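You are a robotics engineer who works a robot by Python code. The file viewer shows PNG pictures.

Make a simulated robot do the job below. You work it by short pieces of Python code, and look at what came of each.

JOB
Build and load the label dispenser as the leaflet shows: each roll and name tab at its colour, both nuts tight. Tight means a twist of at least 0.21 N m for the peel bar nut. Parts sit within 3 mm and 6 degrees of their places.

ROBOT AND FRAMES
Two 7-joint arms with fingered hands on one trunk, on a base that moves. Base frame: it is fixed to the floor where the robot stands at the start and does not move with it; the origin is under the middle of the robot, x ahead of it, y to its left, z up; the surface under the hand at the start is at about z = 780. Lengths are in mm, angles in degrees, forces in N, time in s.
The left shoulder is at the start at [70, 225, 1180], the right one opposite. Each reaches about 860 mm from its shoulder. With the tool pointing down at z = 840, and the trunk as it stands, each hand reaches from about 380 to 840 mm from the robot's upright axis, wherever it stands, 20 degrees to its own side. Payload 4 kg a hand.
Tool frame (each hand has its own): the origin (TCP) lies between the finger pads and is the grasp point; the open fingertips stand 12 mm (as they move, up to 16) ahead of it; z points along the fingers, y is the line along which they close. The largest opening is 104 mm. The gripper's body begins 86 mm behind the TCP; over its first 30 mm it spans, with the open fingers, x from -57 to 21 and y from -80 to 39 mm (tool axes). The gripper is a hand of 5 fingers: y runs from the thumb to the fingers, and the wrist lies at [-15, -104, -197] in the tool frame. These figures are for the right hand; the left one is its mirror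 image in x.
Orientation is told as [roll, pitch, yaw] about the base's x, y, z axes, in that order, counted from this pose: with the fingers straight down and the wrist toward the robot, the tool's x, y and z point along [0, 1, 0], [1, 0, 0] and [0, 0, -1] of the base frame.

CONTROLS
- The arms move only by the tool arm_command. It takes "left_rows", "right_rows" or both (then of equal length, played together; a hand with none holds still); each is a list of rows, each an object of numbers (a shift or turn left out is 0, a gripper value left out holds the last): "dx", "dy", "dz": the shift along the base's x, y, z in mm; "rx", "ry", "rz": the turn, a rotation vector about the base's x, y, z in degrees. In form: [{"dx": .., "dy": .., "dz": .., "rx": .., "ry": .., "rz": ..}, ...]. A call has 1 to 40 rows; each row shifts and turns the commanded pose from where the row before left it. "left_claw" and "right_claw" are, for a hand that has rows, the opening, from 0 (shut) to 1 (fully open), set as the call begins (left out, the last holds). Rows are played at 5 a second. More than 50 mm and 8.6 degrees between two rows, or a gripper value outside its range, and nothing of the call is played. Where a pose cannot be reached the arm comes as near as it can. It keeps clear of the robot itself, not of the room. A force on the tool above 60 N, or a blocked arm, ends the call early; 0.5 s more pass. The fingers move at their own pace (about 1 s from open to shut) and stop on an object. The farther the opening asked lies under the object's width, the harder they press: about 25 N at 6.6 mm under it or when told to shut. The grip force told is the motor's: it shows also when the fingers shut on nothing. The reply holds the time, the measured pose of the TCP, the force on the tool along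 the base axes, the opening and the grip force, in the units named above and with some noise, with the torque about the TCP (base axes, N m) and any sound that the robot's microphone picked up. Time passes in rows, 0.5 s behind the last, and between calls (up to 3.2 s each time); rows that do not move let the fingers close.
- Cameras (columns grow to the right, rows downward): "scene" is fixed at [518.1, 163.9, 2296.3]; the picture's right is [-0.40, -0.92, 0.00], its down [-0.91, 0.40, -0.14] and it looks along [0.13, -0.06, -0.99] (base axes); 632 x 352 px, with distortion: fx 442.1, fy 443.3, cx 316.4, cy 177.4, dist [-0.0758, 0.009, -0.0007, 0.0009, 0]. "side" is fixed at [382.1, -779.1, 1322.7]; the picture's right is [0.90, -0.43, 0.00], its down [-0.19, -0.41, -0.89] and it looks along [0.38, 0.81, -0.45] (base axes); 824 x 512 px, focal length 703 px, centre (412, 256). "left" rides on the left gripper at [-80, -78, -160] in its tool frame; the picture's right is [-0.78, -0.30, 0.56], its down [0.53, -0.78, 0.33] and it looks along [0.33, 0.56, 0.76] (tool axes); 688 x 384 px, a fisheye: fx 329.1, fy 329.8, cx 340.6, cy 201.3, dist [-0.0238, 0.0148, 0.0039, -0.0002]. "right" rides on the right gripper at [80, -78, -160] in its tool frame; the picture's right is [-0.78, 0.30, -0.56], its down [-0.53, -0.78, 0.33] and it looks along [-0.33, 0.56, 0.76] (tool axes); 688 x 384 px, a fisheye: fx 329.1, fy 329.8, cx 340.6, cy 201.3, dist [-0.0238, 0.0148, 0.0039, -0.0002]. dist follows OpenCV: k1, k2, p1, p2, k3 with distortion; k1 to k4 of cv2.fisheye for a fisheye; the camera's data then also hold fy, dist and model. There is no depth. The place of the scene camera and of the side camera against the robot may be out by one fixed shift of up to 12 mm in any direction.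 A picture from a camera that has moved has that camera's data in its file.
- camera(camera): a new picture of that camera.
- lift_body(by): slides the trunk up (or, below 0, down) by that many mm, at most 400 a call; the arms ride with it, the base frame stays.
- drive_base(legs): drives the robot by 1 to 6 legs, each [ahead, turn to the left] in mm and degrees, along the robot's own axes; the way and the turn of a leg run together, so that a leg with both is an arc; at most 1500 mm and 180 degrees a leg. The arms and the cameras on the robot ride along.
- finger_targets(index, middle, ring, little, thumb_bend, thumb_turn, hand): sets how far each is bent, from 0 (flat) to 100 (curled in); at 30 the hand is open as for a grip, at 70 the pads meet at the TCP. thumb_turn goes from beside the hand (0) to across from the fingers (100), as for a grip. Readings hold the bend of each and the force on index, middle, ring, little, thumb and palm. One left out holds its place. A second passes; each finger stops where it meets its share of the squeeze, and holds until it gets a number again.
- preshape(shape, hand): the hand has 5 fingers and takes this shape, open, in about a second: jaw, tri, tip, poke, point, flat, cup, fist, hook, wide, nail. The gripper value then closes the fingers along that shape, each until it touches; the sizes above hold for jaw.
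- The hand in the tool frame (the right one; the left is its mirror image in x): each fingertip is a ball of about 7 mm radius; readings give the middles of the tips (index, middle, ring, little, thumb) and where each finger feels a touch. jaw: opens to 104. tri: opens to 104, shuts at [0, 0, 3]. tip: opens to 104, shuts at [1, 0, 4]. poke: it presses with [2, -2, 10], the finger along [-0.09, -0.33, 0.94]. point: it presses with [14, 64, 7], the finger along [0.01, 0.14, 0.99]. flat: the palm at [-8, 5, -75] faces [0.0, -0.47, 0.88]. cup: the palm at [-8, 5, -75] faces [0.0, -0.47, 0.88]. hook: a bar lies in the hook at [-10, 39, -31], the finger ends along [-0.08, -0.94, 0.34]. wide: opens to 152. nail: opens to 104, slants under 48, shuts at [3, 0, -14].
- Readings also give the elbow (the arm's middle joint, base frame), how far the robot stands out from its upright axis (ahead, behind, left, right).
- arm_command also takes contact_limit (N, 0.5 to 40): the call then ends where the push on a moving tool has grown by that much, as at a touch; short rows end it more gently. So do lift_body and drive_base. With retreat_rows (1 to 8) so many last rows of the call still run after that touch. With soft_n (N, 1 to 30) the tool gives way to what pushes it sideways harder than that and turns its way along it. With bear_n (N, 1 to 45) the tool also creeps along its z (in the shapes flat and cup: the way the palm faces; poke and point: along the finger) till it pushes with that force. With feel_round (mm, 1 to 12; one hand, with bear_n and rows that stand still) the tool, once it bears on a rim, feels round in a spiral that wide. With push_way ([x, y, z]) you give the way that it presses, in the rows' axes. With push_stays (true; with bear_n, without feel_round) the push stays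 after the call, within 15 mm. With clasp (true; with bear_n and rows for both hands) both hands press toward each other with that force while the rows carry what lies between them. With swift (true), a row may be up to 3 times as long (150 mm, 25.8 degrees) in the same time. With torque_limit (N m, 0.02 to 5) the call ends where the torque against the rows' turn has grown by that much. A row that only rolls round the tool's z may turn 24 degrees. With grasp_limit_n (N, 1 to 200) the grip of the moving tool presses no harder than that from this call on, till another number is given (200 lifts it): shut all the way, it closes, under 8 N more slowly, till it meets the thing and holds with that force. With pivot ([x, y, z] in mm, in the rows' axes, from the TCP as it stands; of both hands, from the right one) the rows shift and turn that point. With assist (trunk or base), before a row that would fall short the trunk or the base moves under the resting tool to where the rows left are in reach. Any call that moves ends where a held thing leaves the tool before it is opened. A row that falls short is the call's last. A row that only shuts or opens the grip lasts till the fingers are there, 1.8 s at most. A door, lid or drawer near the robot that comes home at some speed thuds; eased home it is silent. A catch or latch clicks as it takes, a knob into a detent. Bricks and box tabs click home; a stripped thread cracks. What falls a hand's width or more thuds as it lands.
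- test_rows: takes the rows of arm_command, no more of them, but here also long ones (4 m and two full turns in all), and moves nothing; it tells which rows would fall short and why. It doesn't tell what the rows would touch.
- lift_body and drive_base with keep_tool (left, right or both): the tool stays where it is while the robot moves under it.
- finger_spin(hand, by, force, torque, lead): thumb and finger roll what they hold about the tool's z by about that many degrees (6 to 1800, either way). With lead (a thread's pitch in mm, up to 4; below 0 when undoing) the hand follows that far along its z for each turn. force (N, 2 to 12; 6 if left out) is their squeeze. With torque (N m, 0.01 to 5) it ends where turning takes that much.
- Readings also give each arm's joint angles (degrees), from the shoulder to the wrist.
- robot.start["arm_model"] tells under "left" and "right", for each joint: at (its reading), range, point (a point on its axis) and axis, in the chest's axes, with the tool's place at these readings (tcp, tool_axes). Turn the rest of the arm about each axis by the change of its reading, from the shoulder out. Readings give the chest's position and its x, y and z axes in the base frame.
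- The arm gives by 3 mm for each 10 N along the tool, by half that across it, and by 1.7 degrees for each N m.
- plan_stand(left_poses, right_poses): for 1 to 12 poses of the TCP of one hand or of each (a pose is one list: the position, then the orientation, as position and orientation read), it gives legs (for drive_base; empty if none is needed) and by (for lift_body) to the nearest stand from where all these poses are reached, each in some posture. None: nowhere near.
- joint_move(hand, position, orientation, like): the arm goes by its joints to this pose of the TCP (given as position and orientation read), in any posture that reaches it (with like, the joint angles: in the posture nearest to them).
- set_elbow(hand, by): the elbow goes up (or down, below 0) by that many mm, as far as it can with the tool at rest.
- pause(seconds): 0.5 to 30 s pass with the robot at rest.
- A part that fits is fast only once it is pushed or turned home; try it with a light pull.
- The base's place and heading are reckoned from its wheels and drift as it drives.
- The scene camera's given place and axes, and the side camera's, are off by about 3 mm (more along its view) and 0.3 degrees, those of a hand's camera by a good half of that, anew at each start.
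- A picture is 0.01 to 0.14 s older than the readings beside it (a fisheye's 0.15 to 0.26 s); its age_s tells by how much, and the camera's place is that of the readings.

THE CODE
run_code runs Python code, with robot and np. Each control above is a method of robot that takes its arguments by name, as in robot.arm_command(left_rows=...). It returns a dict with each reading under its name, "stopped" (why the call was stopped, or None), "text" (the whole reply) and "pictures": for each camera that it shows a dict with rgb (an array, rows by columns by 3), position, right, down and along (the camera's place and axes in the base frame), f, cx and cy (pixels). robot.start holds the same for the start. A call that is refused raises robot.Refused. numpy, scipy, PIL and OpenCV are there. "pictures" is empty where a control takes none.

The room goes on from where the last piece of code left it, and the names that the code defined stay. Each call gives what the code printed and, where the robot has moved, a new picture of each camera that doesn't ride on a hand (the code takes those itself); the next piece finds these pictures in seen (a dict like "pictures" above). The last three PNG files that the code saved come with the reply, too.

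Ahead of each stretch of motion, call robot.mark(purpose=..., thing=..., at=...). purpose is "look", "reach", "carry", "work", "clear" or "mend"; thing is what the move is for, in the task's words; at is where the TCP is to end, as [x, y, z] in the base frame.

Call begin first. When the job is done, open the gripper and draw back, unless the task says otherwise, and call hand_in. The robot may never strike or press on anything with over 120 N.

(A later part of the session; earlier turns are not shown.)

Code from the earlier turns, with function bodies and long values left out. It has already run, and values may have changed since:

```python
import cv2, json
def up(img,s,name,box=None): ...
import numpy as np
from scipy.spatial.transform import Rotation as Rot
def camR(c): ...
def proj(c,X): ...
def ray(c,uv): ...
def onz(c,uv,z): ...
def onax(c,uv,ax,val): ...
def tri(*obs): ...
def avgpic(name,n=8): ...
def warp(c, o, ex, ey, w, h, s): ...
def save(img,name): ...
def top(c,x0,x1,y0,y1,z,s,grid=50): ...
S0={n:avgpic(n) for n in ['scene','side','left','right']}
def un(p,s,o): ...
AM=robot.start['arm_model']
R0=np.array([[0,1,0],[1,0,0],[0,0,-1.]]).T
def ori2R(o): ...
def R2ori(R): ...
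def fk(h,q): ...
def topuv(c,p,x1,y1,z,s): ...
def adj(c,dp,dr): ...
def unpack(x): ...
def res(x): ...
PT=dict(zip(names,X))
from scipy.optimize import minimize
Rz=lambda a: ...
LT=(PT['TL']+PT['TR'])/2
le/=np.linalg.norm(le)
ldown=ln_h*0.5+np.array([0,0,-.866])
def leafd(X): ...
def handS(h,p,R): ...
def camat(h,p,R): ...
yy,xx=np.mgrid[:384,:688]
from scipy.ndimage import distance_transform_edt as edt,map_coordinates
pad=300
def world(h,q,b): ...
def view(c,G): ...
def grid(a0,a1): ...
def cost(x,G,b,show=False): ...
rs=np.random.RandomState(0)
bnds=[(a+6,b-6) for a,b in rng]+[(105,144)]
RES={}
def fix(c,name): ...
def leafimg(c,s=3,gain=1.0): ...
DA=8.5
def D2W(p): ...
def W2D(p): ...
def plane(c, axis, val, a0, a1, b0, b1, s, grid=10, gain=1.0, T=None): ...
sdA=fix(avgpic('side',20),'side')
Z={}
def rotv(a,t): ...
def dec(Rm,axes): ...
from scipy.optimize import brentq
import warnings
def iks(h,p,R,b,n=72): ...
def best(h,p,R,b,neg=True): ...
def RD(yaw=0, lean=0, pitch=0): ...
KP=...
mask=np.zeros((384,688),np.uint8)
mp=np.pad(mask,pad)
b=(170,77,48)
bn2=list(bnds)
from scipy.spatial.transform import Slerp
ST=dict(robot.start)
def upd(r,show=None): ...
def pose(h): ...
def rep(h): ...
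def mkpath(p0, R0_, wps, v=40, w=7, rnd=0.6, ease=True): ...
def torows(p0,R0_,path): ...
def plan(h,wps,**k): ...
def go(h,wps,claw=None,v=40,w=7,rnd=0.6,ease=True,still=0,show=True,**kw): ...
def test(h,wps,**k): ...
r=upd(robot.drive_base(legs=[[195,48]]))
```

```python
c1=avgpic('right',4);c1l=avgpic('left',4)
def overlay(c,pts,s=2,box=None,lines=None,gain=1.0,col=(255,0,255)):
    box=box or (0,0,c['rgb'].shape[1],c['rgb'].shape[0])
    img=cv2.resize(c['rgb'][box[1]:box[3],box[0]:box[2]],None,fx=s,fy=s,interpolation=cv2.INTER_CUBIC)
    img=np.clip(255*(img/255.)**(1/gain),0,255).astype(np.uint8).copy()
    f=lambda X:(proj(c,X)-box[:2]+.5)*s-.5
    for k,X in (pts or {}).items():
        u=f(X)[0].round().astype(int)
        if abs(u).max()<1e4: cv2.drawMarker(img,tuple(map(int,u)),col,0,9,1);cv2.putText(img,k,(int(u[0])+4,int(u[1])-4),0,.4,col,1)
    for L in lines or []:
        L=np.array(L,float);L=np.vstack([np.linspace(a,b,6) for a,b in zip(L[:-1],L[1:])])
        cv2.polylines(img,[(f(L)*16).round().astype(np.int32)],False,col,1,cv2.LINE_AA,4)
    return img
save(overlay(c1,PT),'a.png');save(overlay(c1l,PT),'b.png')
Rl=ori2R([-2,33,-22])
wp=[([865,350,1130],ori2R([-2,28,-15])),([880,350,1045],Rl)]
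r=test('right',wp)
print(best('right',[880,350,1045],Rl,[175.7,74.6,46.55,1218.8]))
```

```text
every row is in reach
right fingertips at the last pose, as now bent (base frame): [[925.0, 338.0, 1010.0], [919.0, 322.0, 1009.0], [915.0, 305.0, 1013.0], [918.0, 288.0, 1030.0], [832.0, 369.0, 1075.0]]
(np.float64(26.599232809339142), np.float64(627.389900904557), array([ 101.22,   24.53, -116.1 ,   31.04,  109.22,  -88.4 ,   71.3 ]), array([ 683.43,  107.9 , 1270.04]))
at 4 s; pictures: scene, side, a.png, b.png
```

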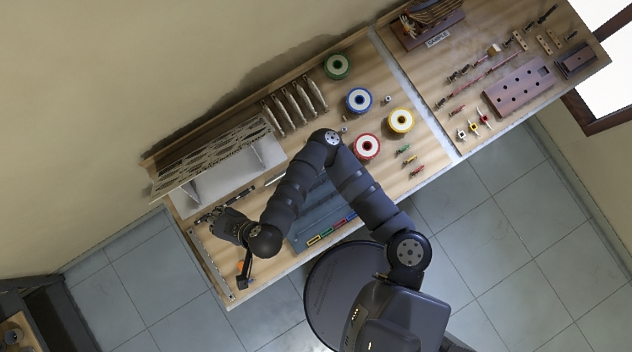

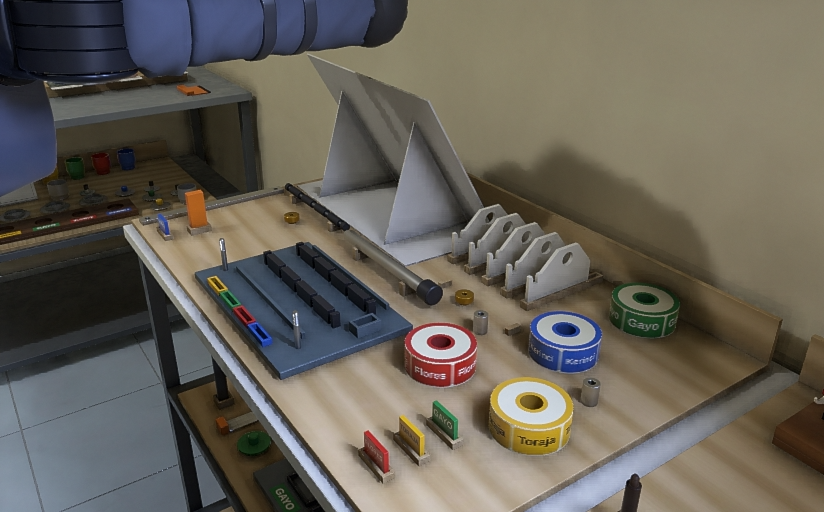

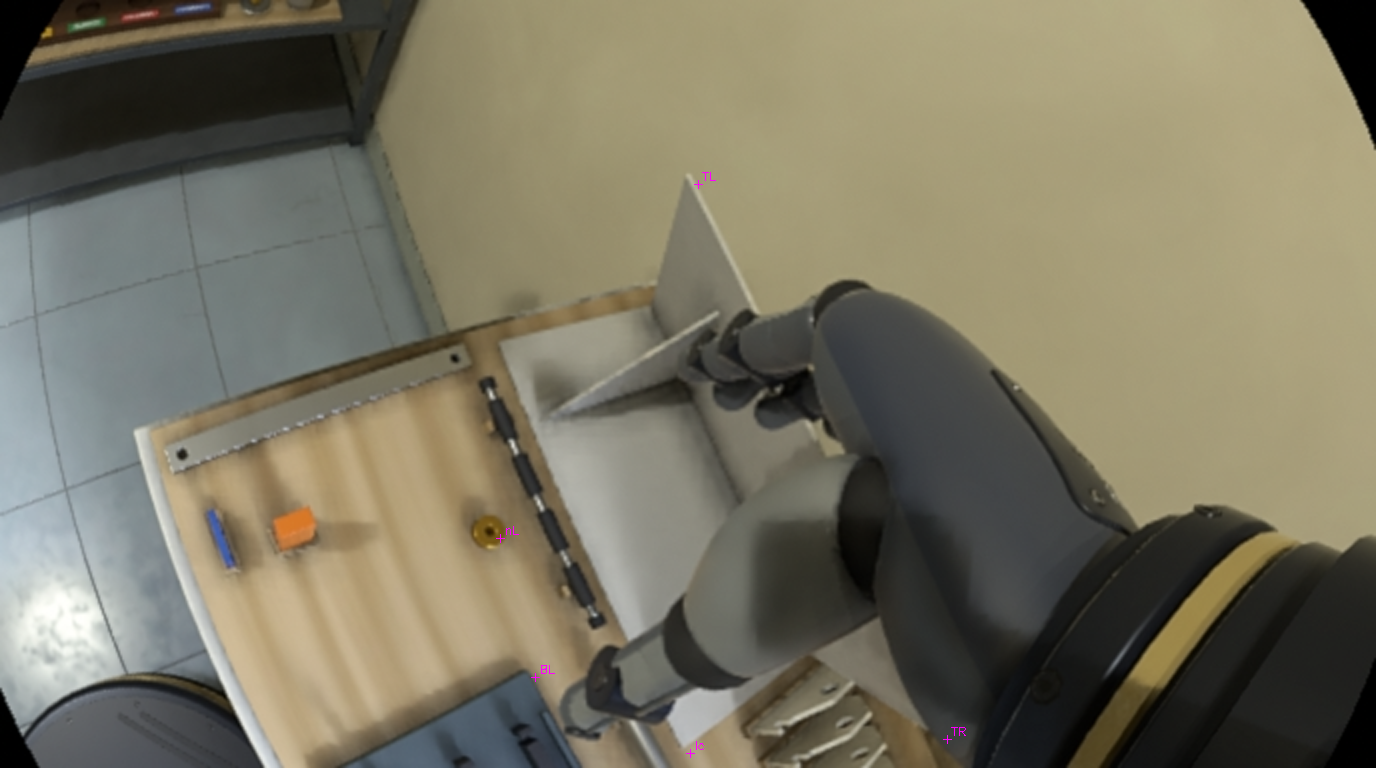

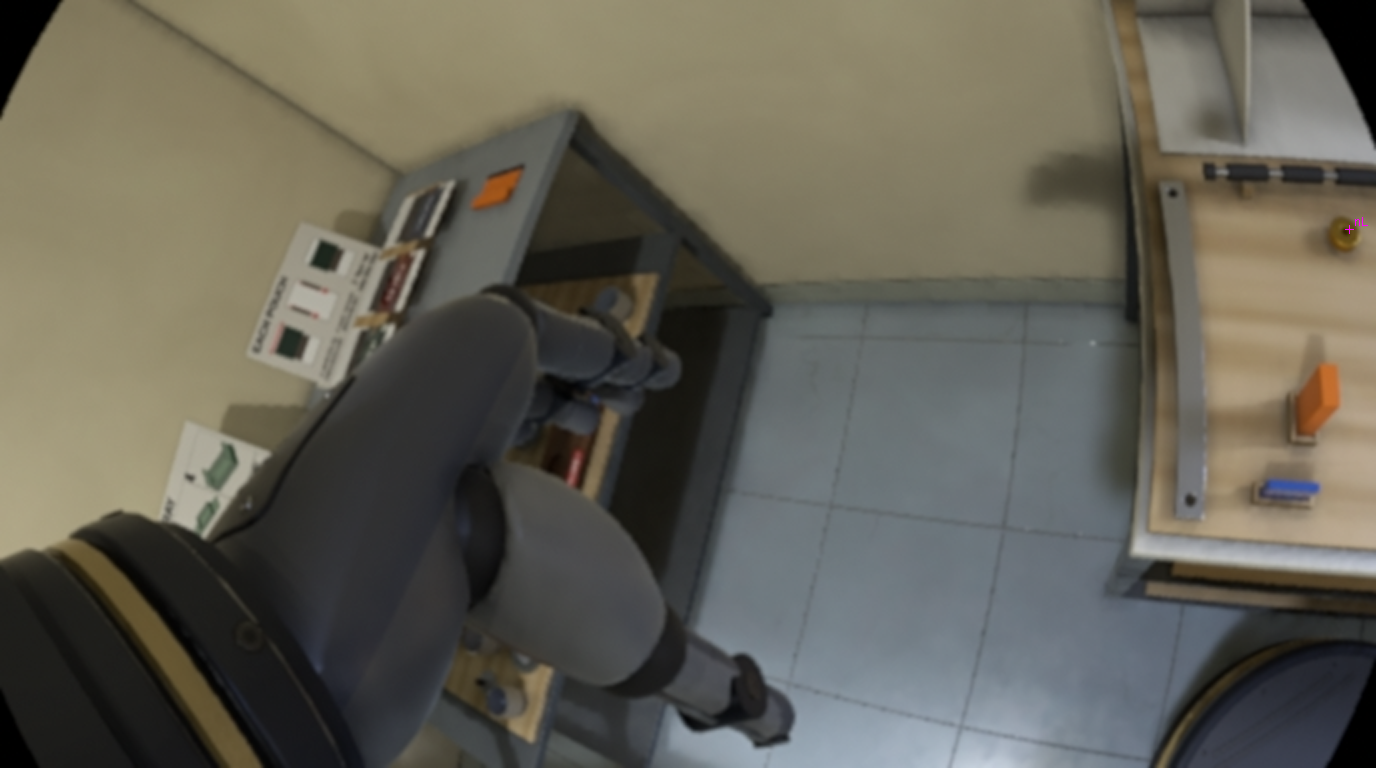

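```python
robot.mark(purpose='look',thing='leaflet',at=[878,352,1045])
r=go('right',[([860,352,1130],ori2R([-2,28,-15])),([878,352,1045],Rl)],claw=0.22)
print(ST['right_fingertips'])
c2=avgpic('right',10)
save(overlay(c2,PT,2,gain=1.3),'a.png');save(leafimg(c2,3.4,1.3),'b.png')
```

```text
t 7.5 right D [ 309.04  211.21 1040.4 ] ori [ -2.   33.  -30.6] F [ 0.02 -0.51  0.1 ] M [-0.01  0.01 -0.01] w 22.8 gf 0.0 ff [0.0, 0.1, 0.1, 0.0, 0.0, 0.0] 
   q [89.0, 26.5, -71.4, 34.0, 69.9, -99.7, 72.9] elb [690.6, 100.1, 1218.5] stopped None
[[5.3, 19.3, 3.9], [-11.3, 18.5, 3.8], [-26.4, 19.0, 0.1], [-42.1, 20.9, -11.7], [-0.6, -19.1, 2.6]]
at 7 s; pictures: scene, side, a.png, b.png
```

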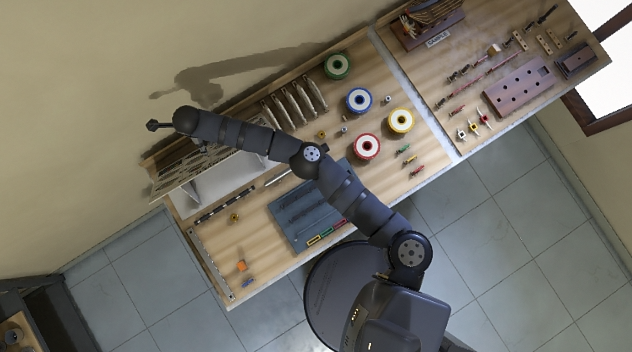

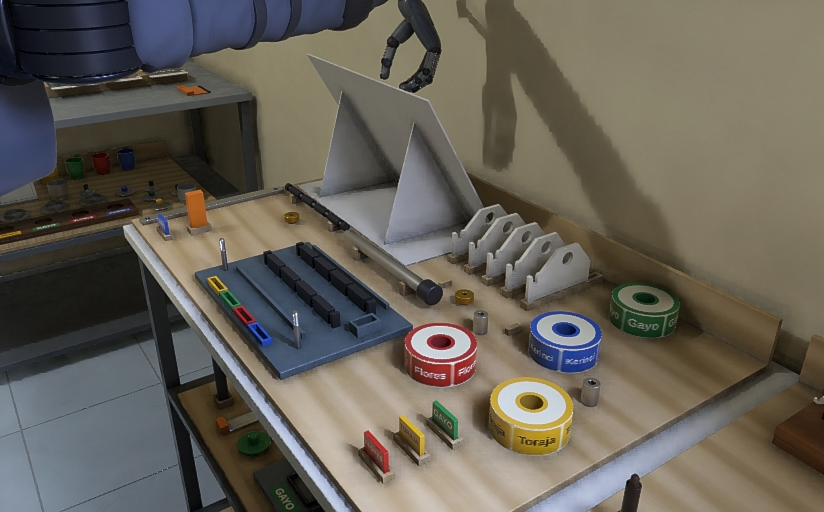

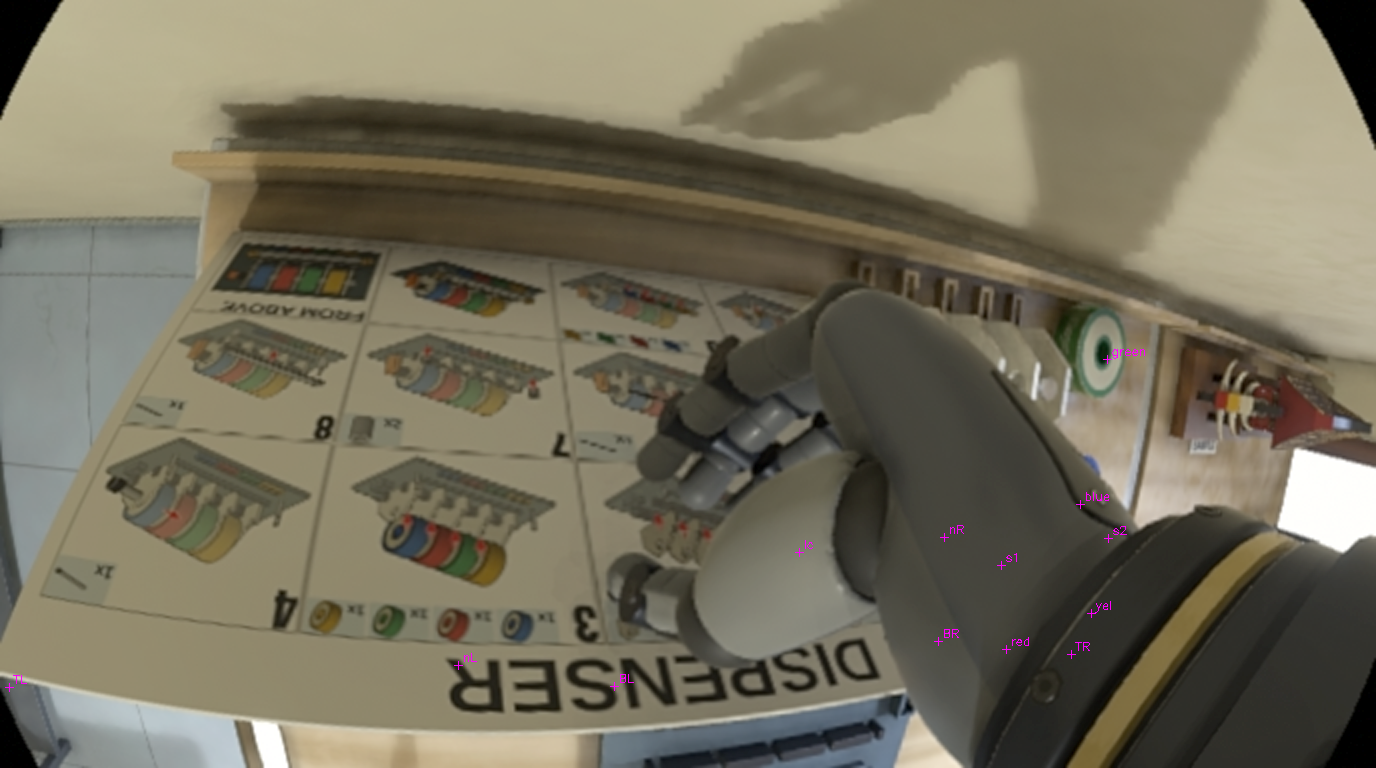

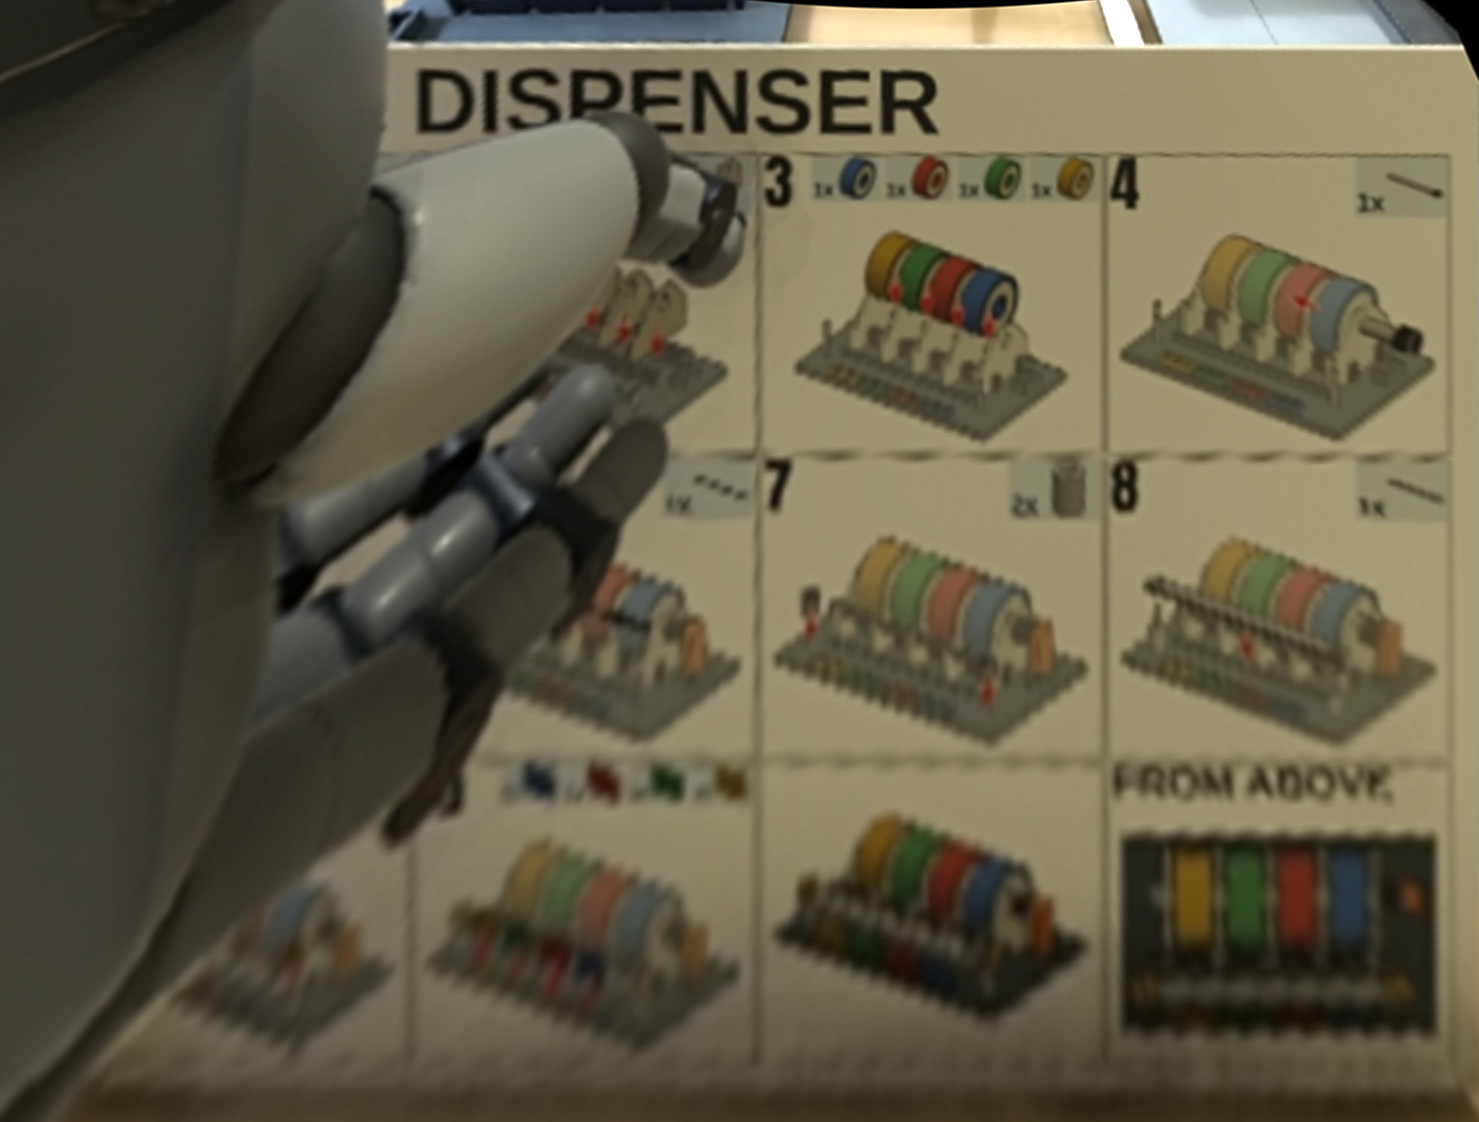

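```python
r=robot.camera(camera='right');print([k for k in r.keys()])
p,R=pose('right');print(p,(c2['position']-p)@R, camR(c2)@R)
for h in ['left','right']:
    p0=np.array(robot.start[h+'_position']);R_=ori2R(robot.start[h+'_orientation']);print(h,(S0[h]['position']-p0)@R_,camR(S0[h])@R_)
save(warp(c2,LT+le*5+ldown*25,le,ldown,205,185,7),'c.png')
robot.mark(purpose='look',thing='leaflet',at=[903,150,1030])
r=go('right',[([903,150,1032],ori2R([-5,33,-20]))])
c3=avgpic('right',10)
save(overlay(c3,PT,2,gain=1.3),'a.png');save(leafimg(c3,3.4,1.3),'b.png')
```

```text
['stopped', 'text', 'taken', 'pictures']
[ 877.4  350.1 1040.4] [  79.01  -78.46 -158.77] [[-0.78  0.3  -0.56]
 [-0.53 -0.78  0.33]
 [-0.33  0.56  0.76]]
left [ -80.1   -77.88 -159.36] [[-0.78 -0.3   0.56]
 [ 0.54 -0.78  0.33]
 [ 0.33  0.56  0.76]]
right [  78.4   -79.08 -160.26] [[-0.78  0.3  -0.56]
 [-0.54 -0.78  0.33]
 [-0.33  0.56  0.76]]
t 9.2 right D [ 305.55   10.62 1035.6 ] ori [ -4.5  32.9 -28.3] F [ 0.2  -0.03  0.3 ] M [ 0.02 -0.02  0.01] w 22.8 gf 0.0 ff [0.1, 0.1, 0.0, 0.0, 0.0, 0.0] 
   q [82.3, 58.2, -69.0, 63.9, 74.7, -103.1, 66.7] elb [715.6, -75.9, 1202.8] stopped None
at 9 s; pictures: scene, side, c.png, a.png, b.png
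```

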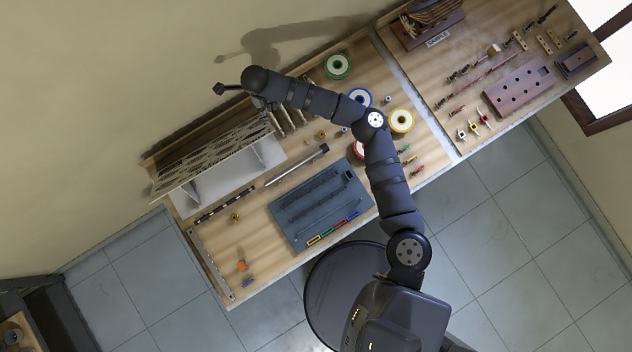

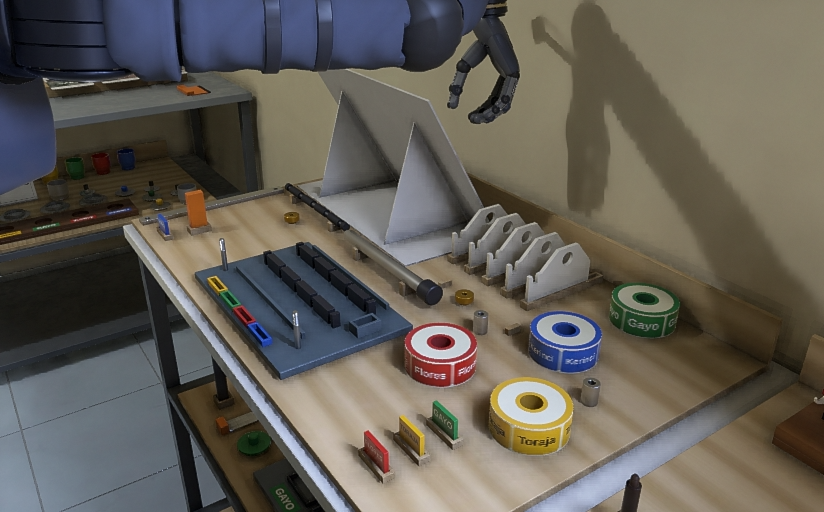

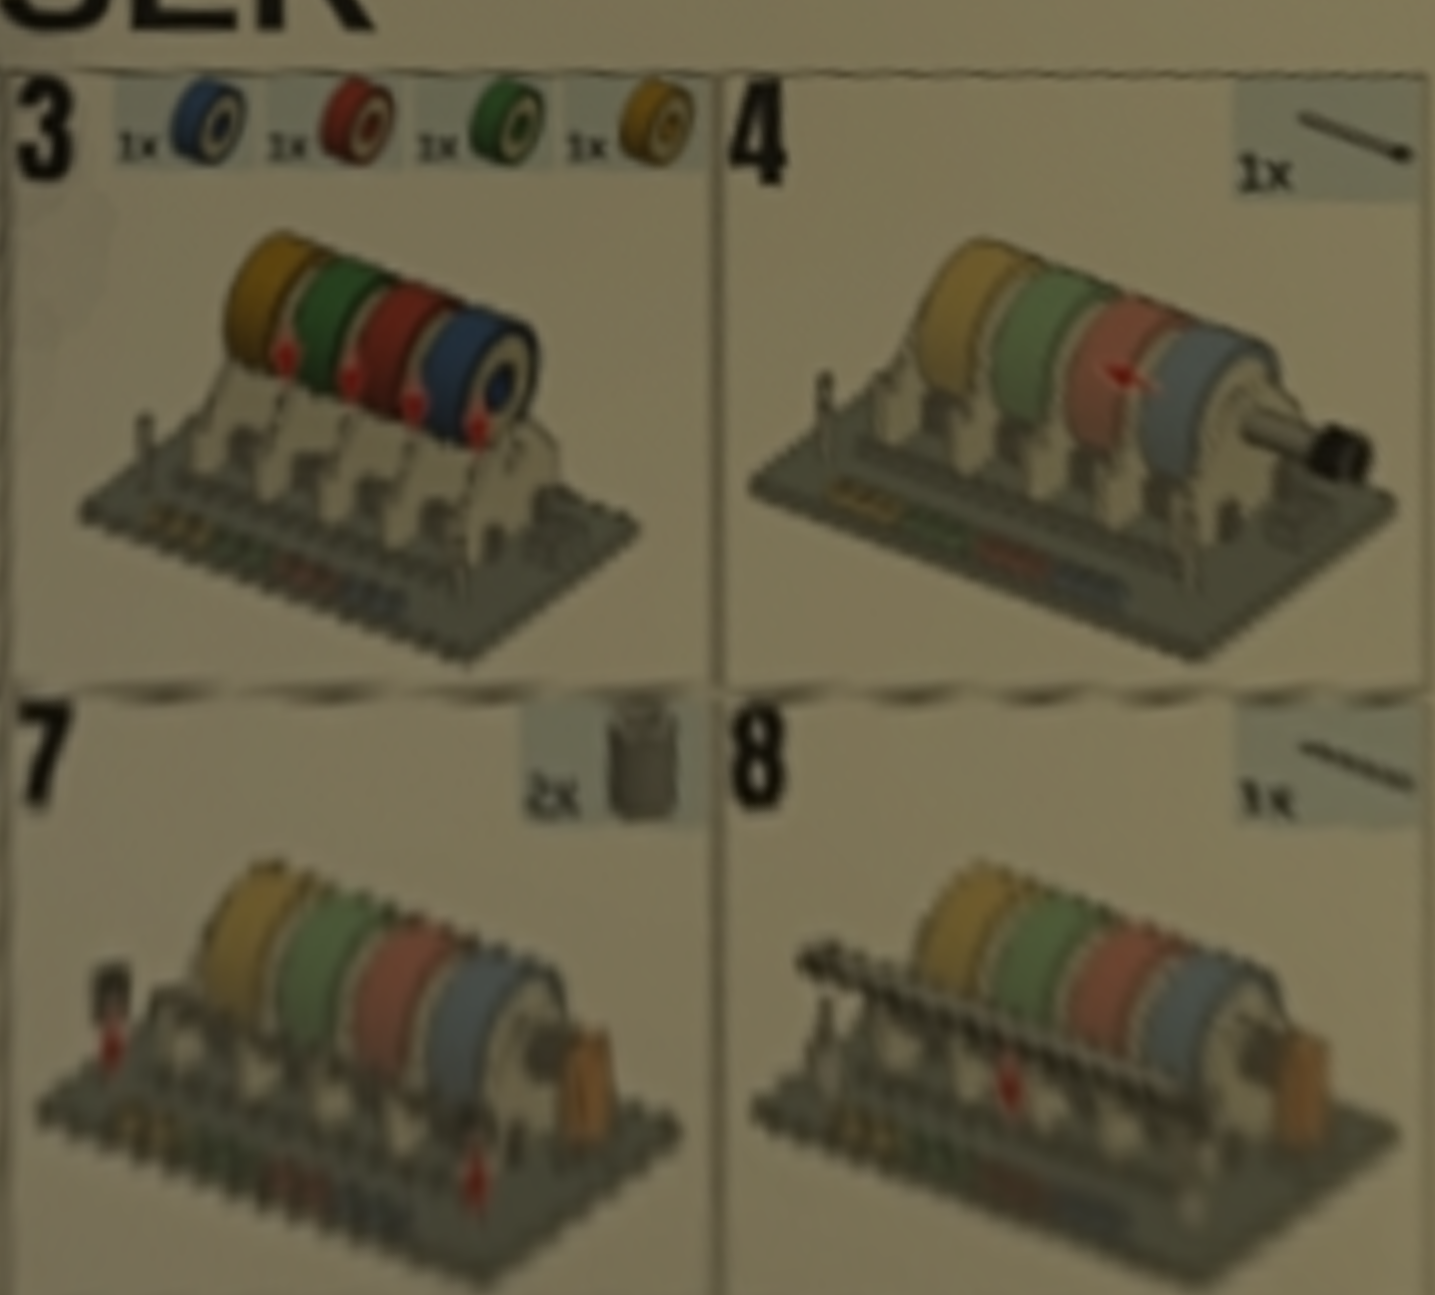

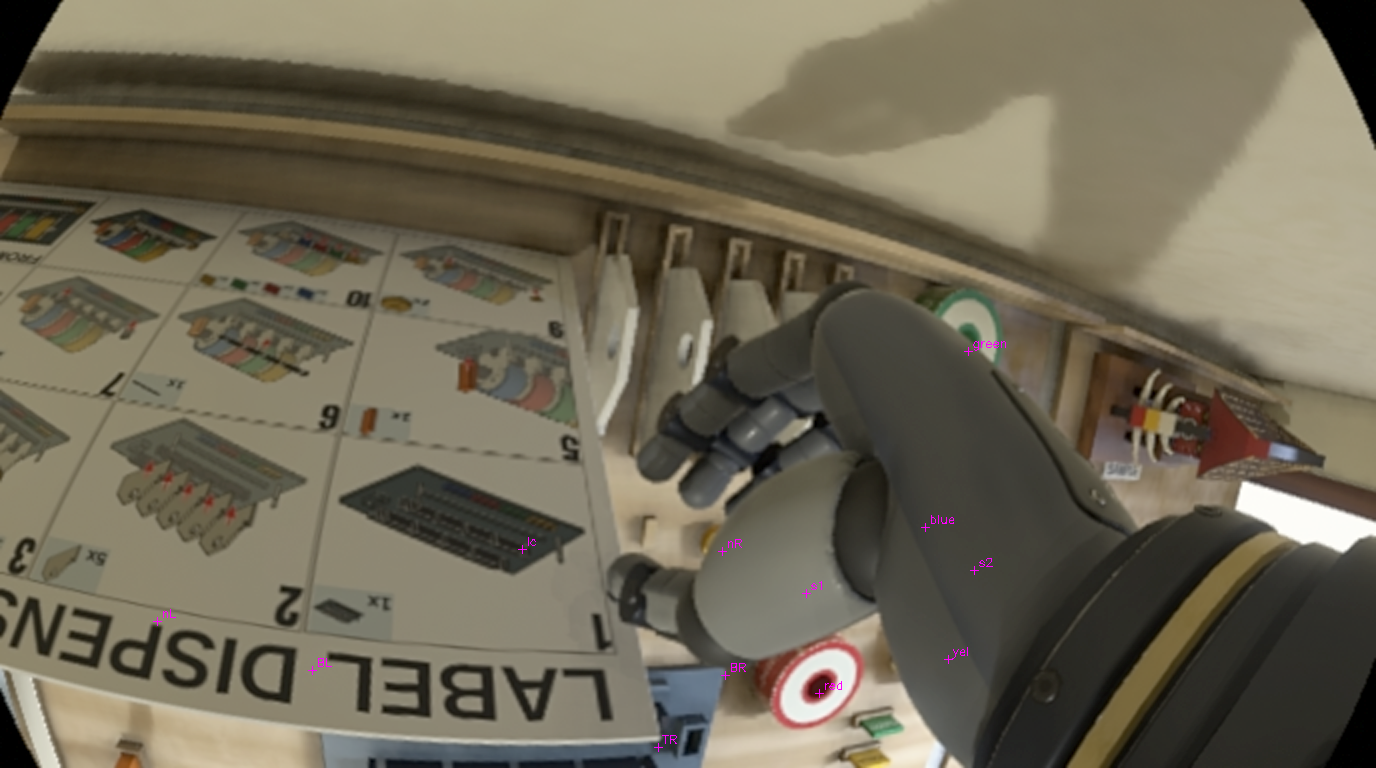

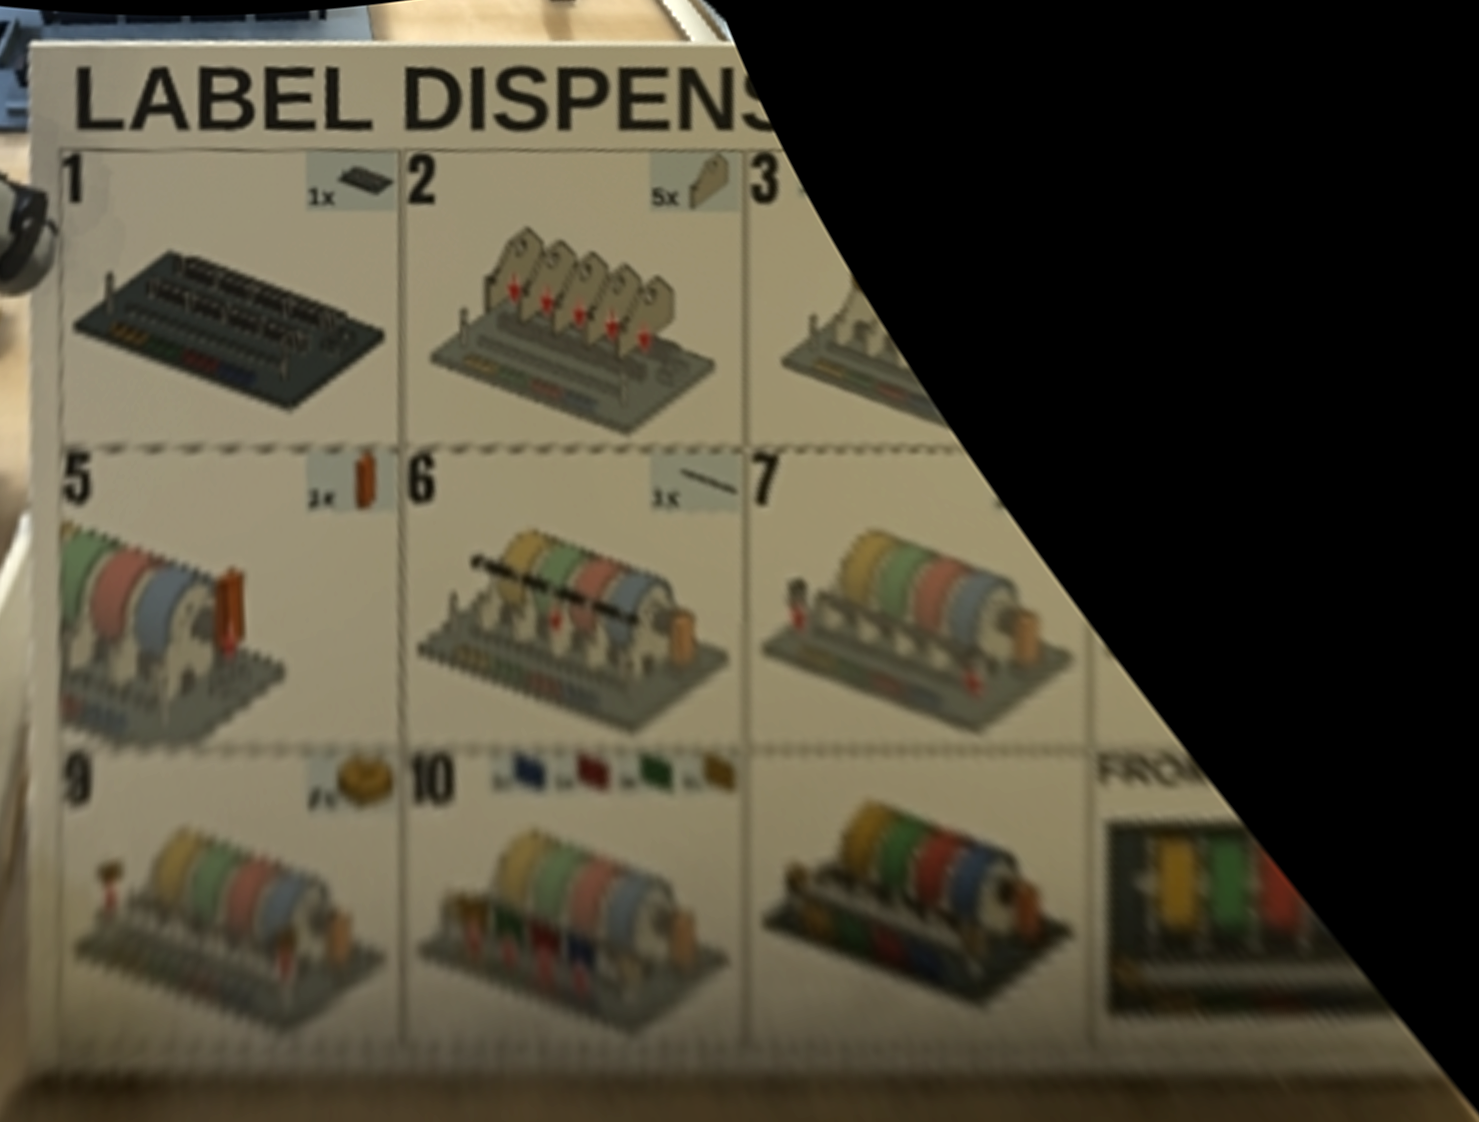

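```python
r=robot.test_rows(right_rows=[{}]);print({k:v for k,v in r.items() if k!='pictures'})
print(np.array([robot.camera(camera='right')['pictures']['right']['position'] for i in range(5)]))
sd3=fix(avgpic('side',6),'side')
p,R=pose('right');dr=np.array([5,-7,0])
T=lambda v: p+dr+R@np.array([v[1],v[0],-v[2]],float)
save(plane(sd3,'y',0,-30,150,-100,100,5,10,1.8,T=T),'a.png')
up(c3['rgb'],6,'b.png',(270,80,470,260))
up(c1['rgb'],4,'c.png',(60,150,460,384))
```

```text
{'stopped': None, 'text': 'every row is in reach\nright fingertips at the last pose, as now bent (base frame): [[917.0, 152.0, 1022.0], [912.0, 136.0, 1023.0], [910.0, 120.0, 1027.0], [913.0, 104.0, 1037.0], [886.0, 157.0, 1044.0]]', 'every row is in reach': '', 'right fingertips at the last pose, as now bent (base frame)': [[917.0, 152.0, 1022.0], [912.0, 136.0, 1023.0], [910.0, 120.0, 1027.0], [913.0, 104.0, 1037.0], [886.0, 157.0, 1044.0]]}
[[ 950.9  232.1 1206. ]
 [ 950.9  232.1 1206. ]
 [ 950.9  232.1 1206. ]
 [ 950.9  232.1 1206. ]
 [ 950.9  232.1 1206. ]]
at 9 s; pictures: scene, side, a.png, b.png, c.png
```

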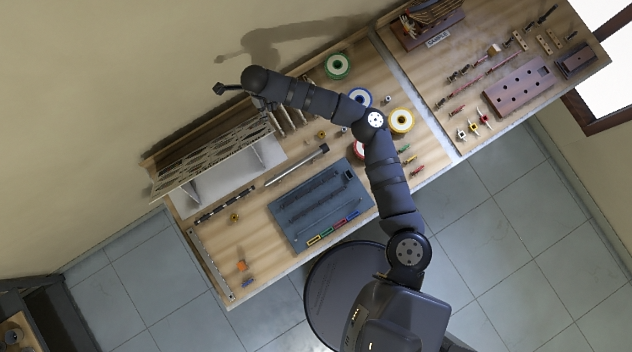

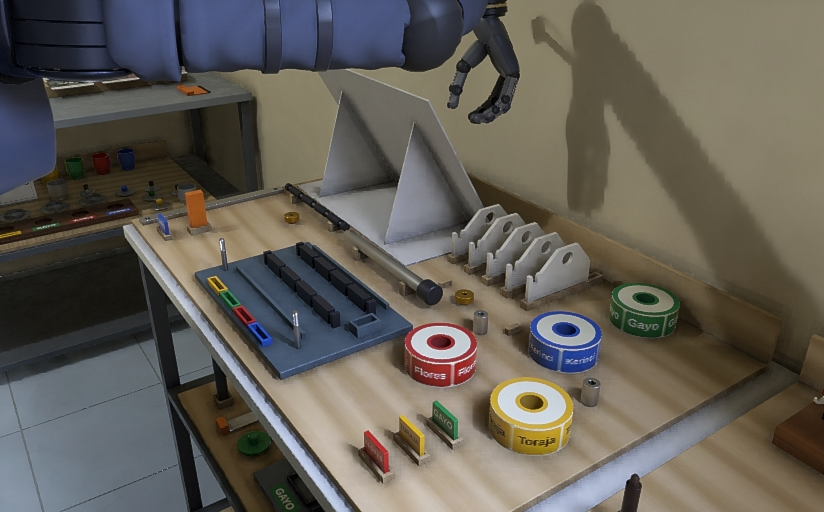

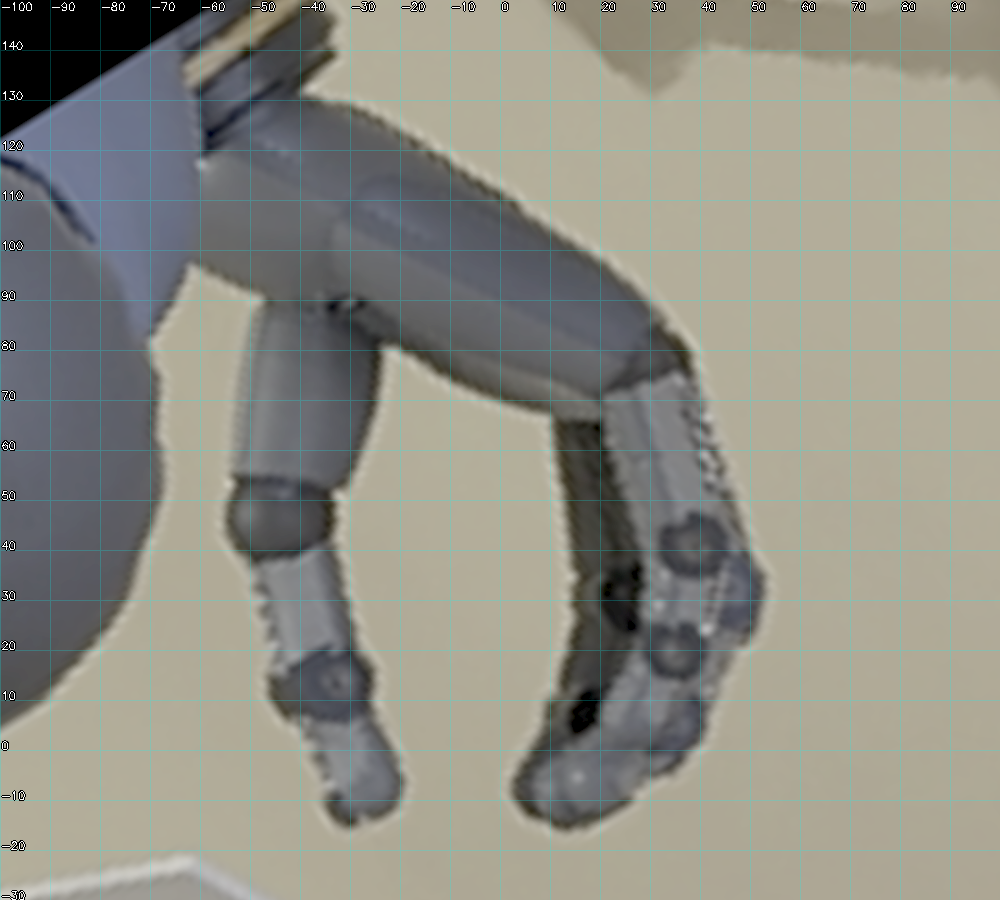

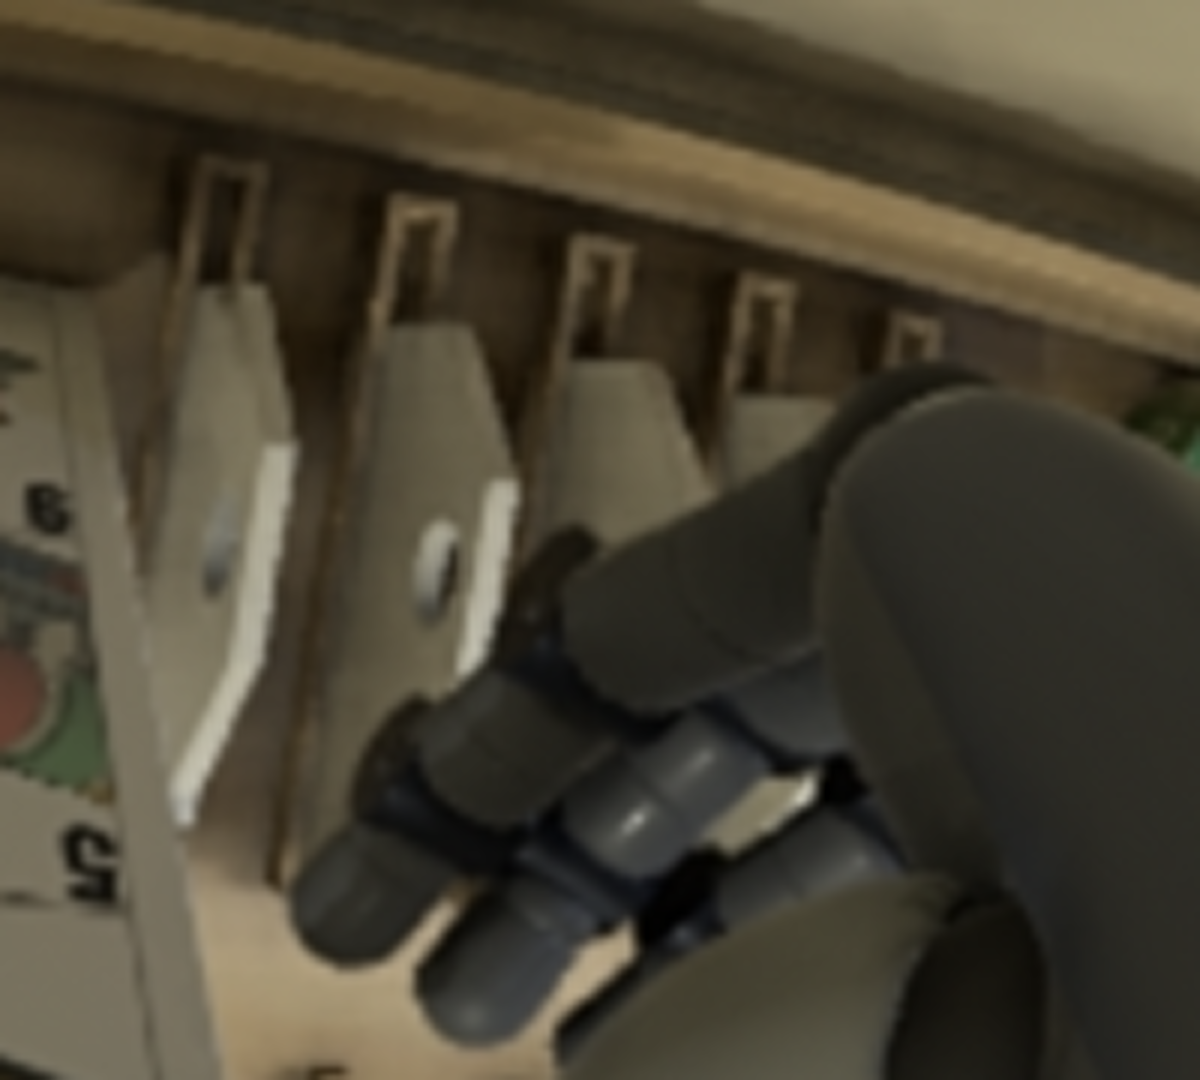

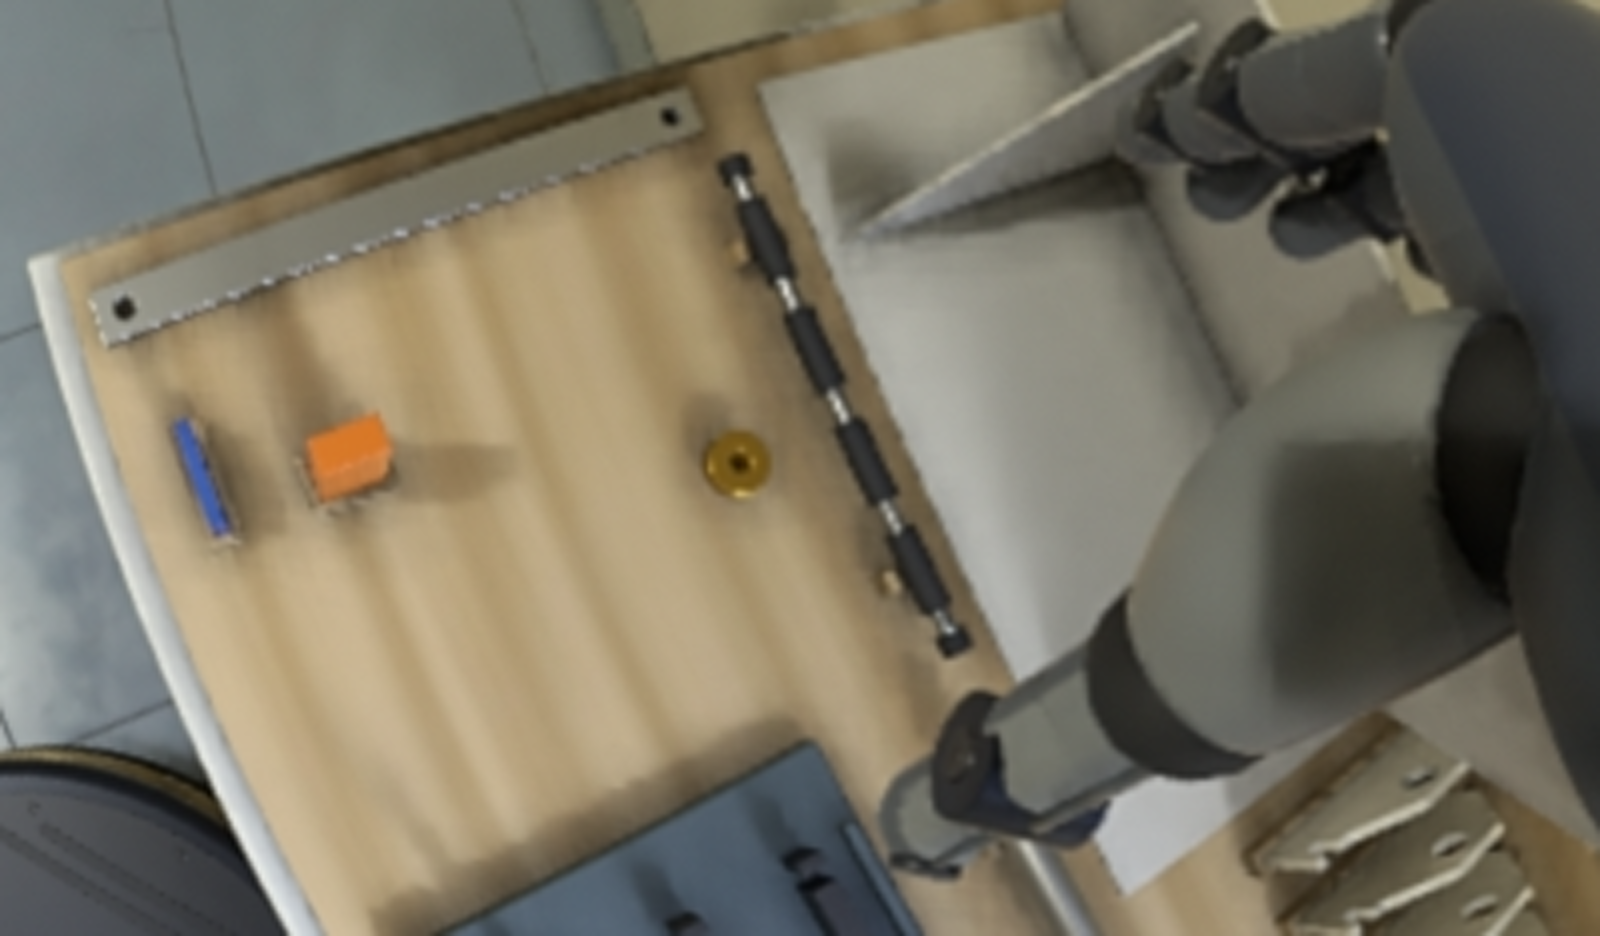

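```python
d=(p-sd3['position']);print('view dir in tool',(d/np.linalg.norm(d))@R)
up(sd3['rgb'],10,'a.png',(430,0,540,135))
up(sdA['rgb'],8,'b.png',(440,195,615,320))
up(c3['rgb'],6,'c.png',(290,290,480,384))
print(W2D(onz(c3,un((167,255),6,(270,80)),797)),W2D(onz(c3,un((283,445),6,(270,80)),871)),W2D(onz(c3,un((503,481),6,(270,80)),871)))
```

```text
view dir in tool [0.96 0.28 0.05]
[400.97  -8.01 797.  ] [364.95 -17.94 871.  ] [365.18 -60.79 871.  ]
at 9 s; pictures: a.png, b.png, c.png
```

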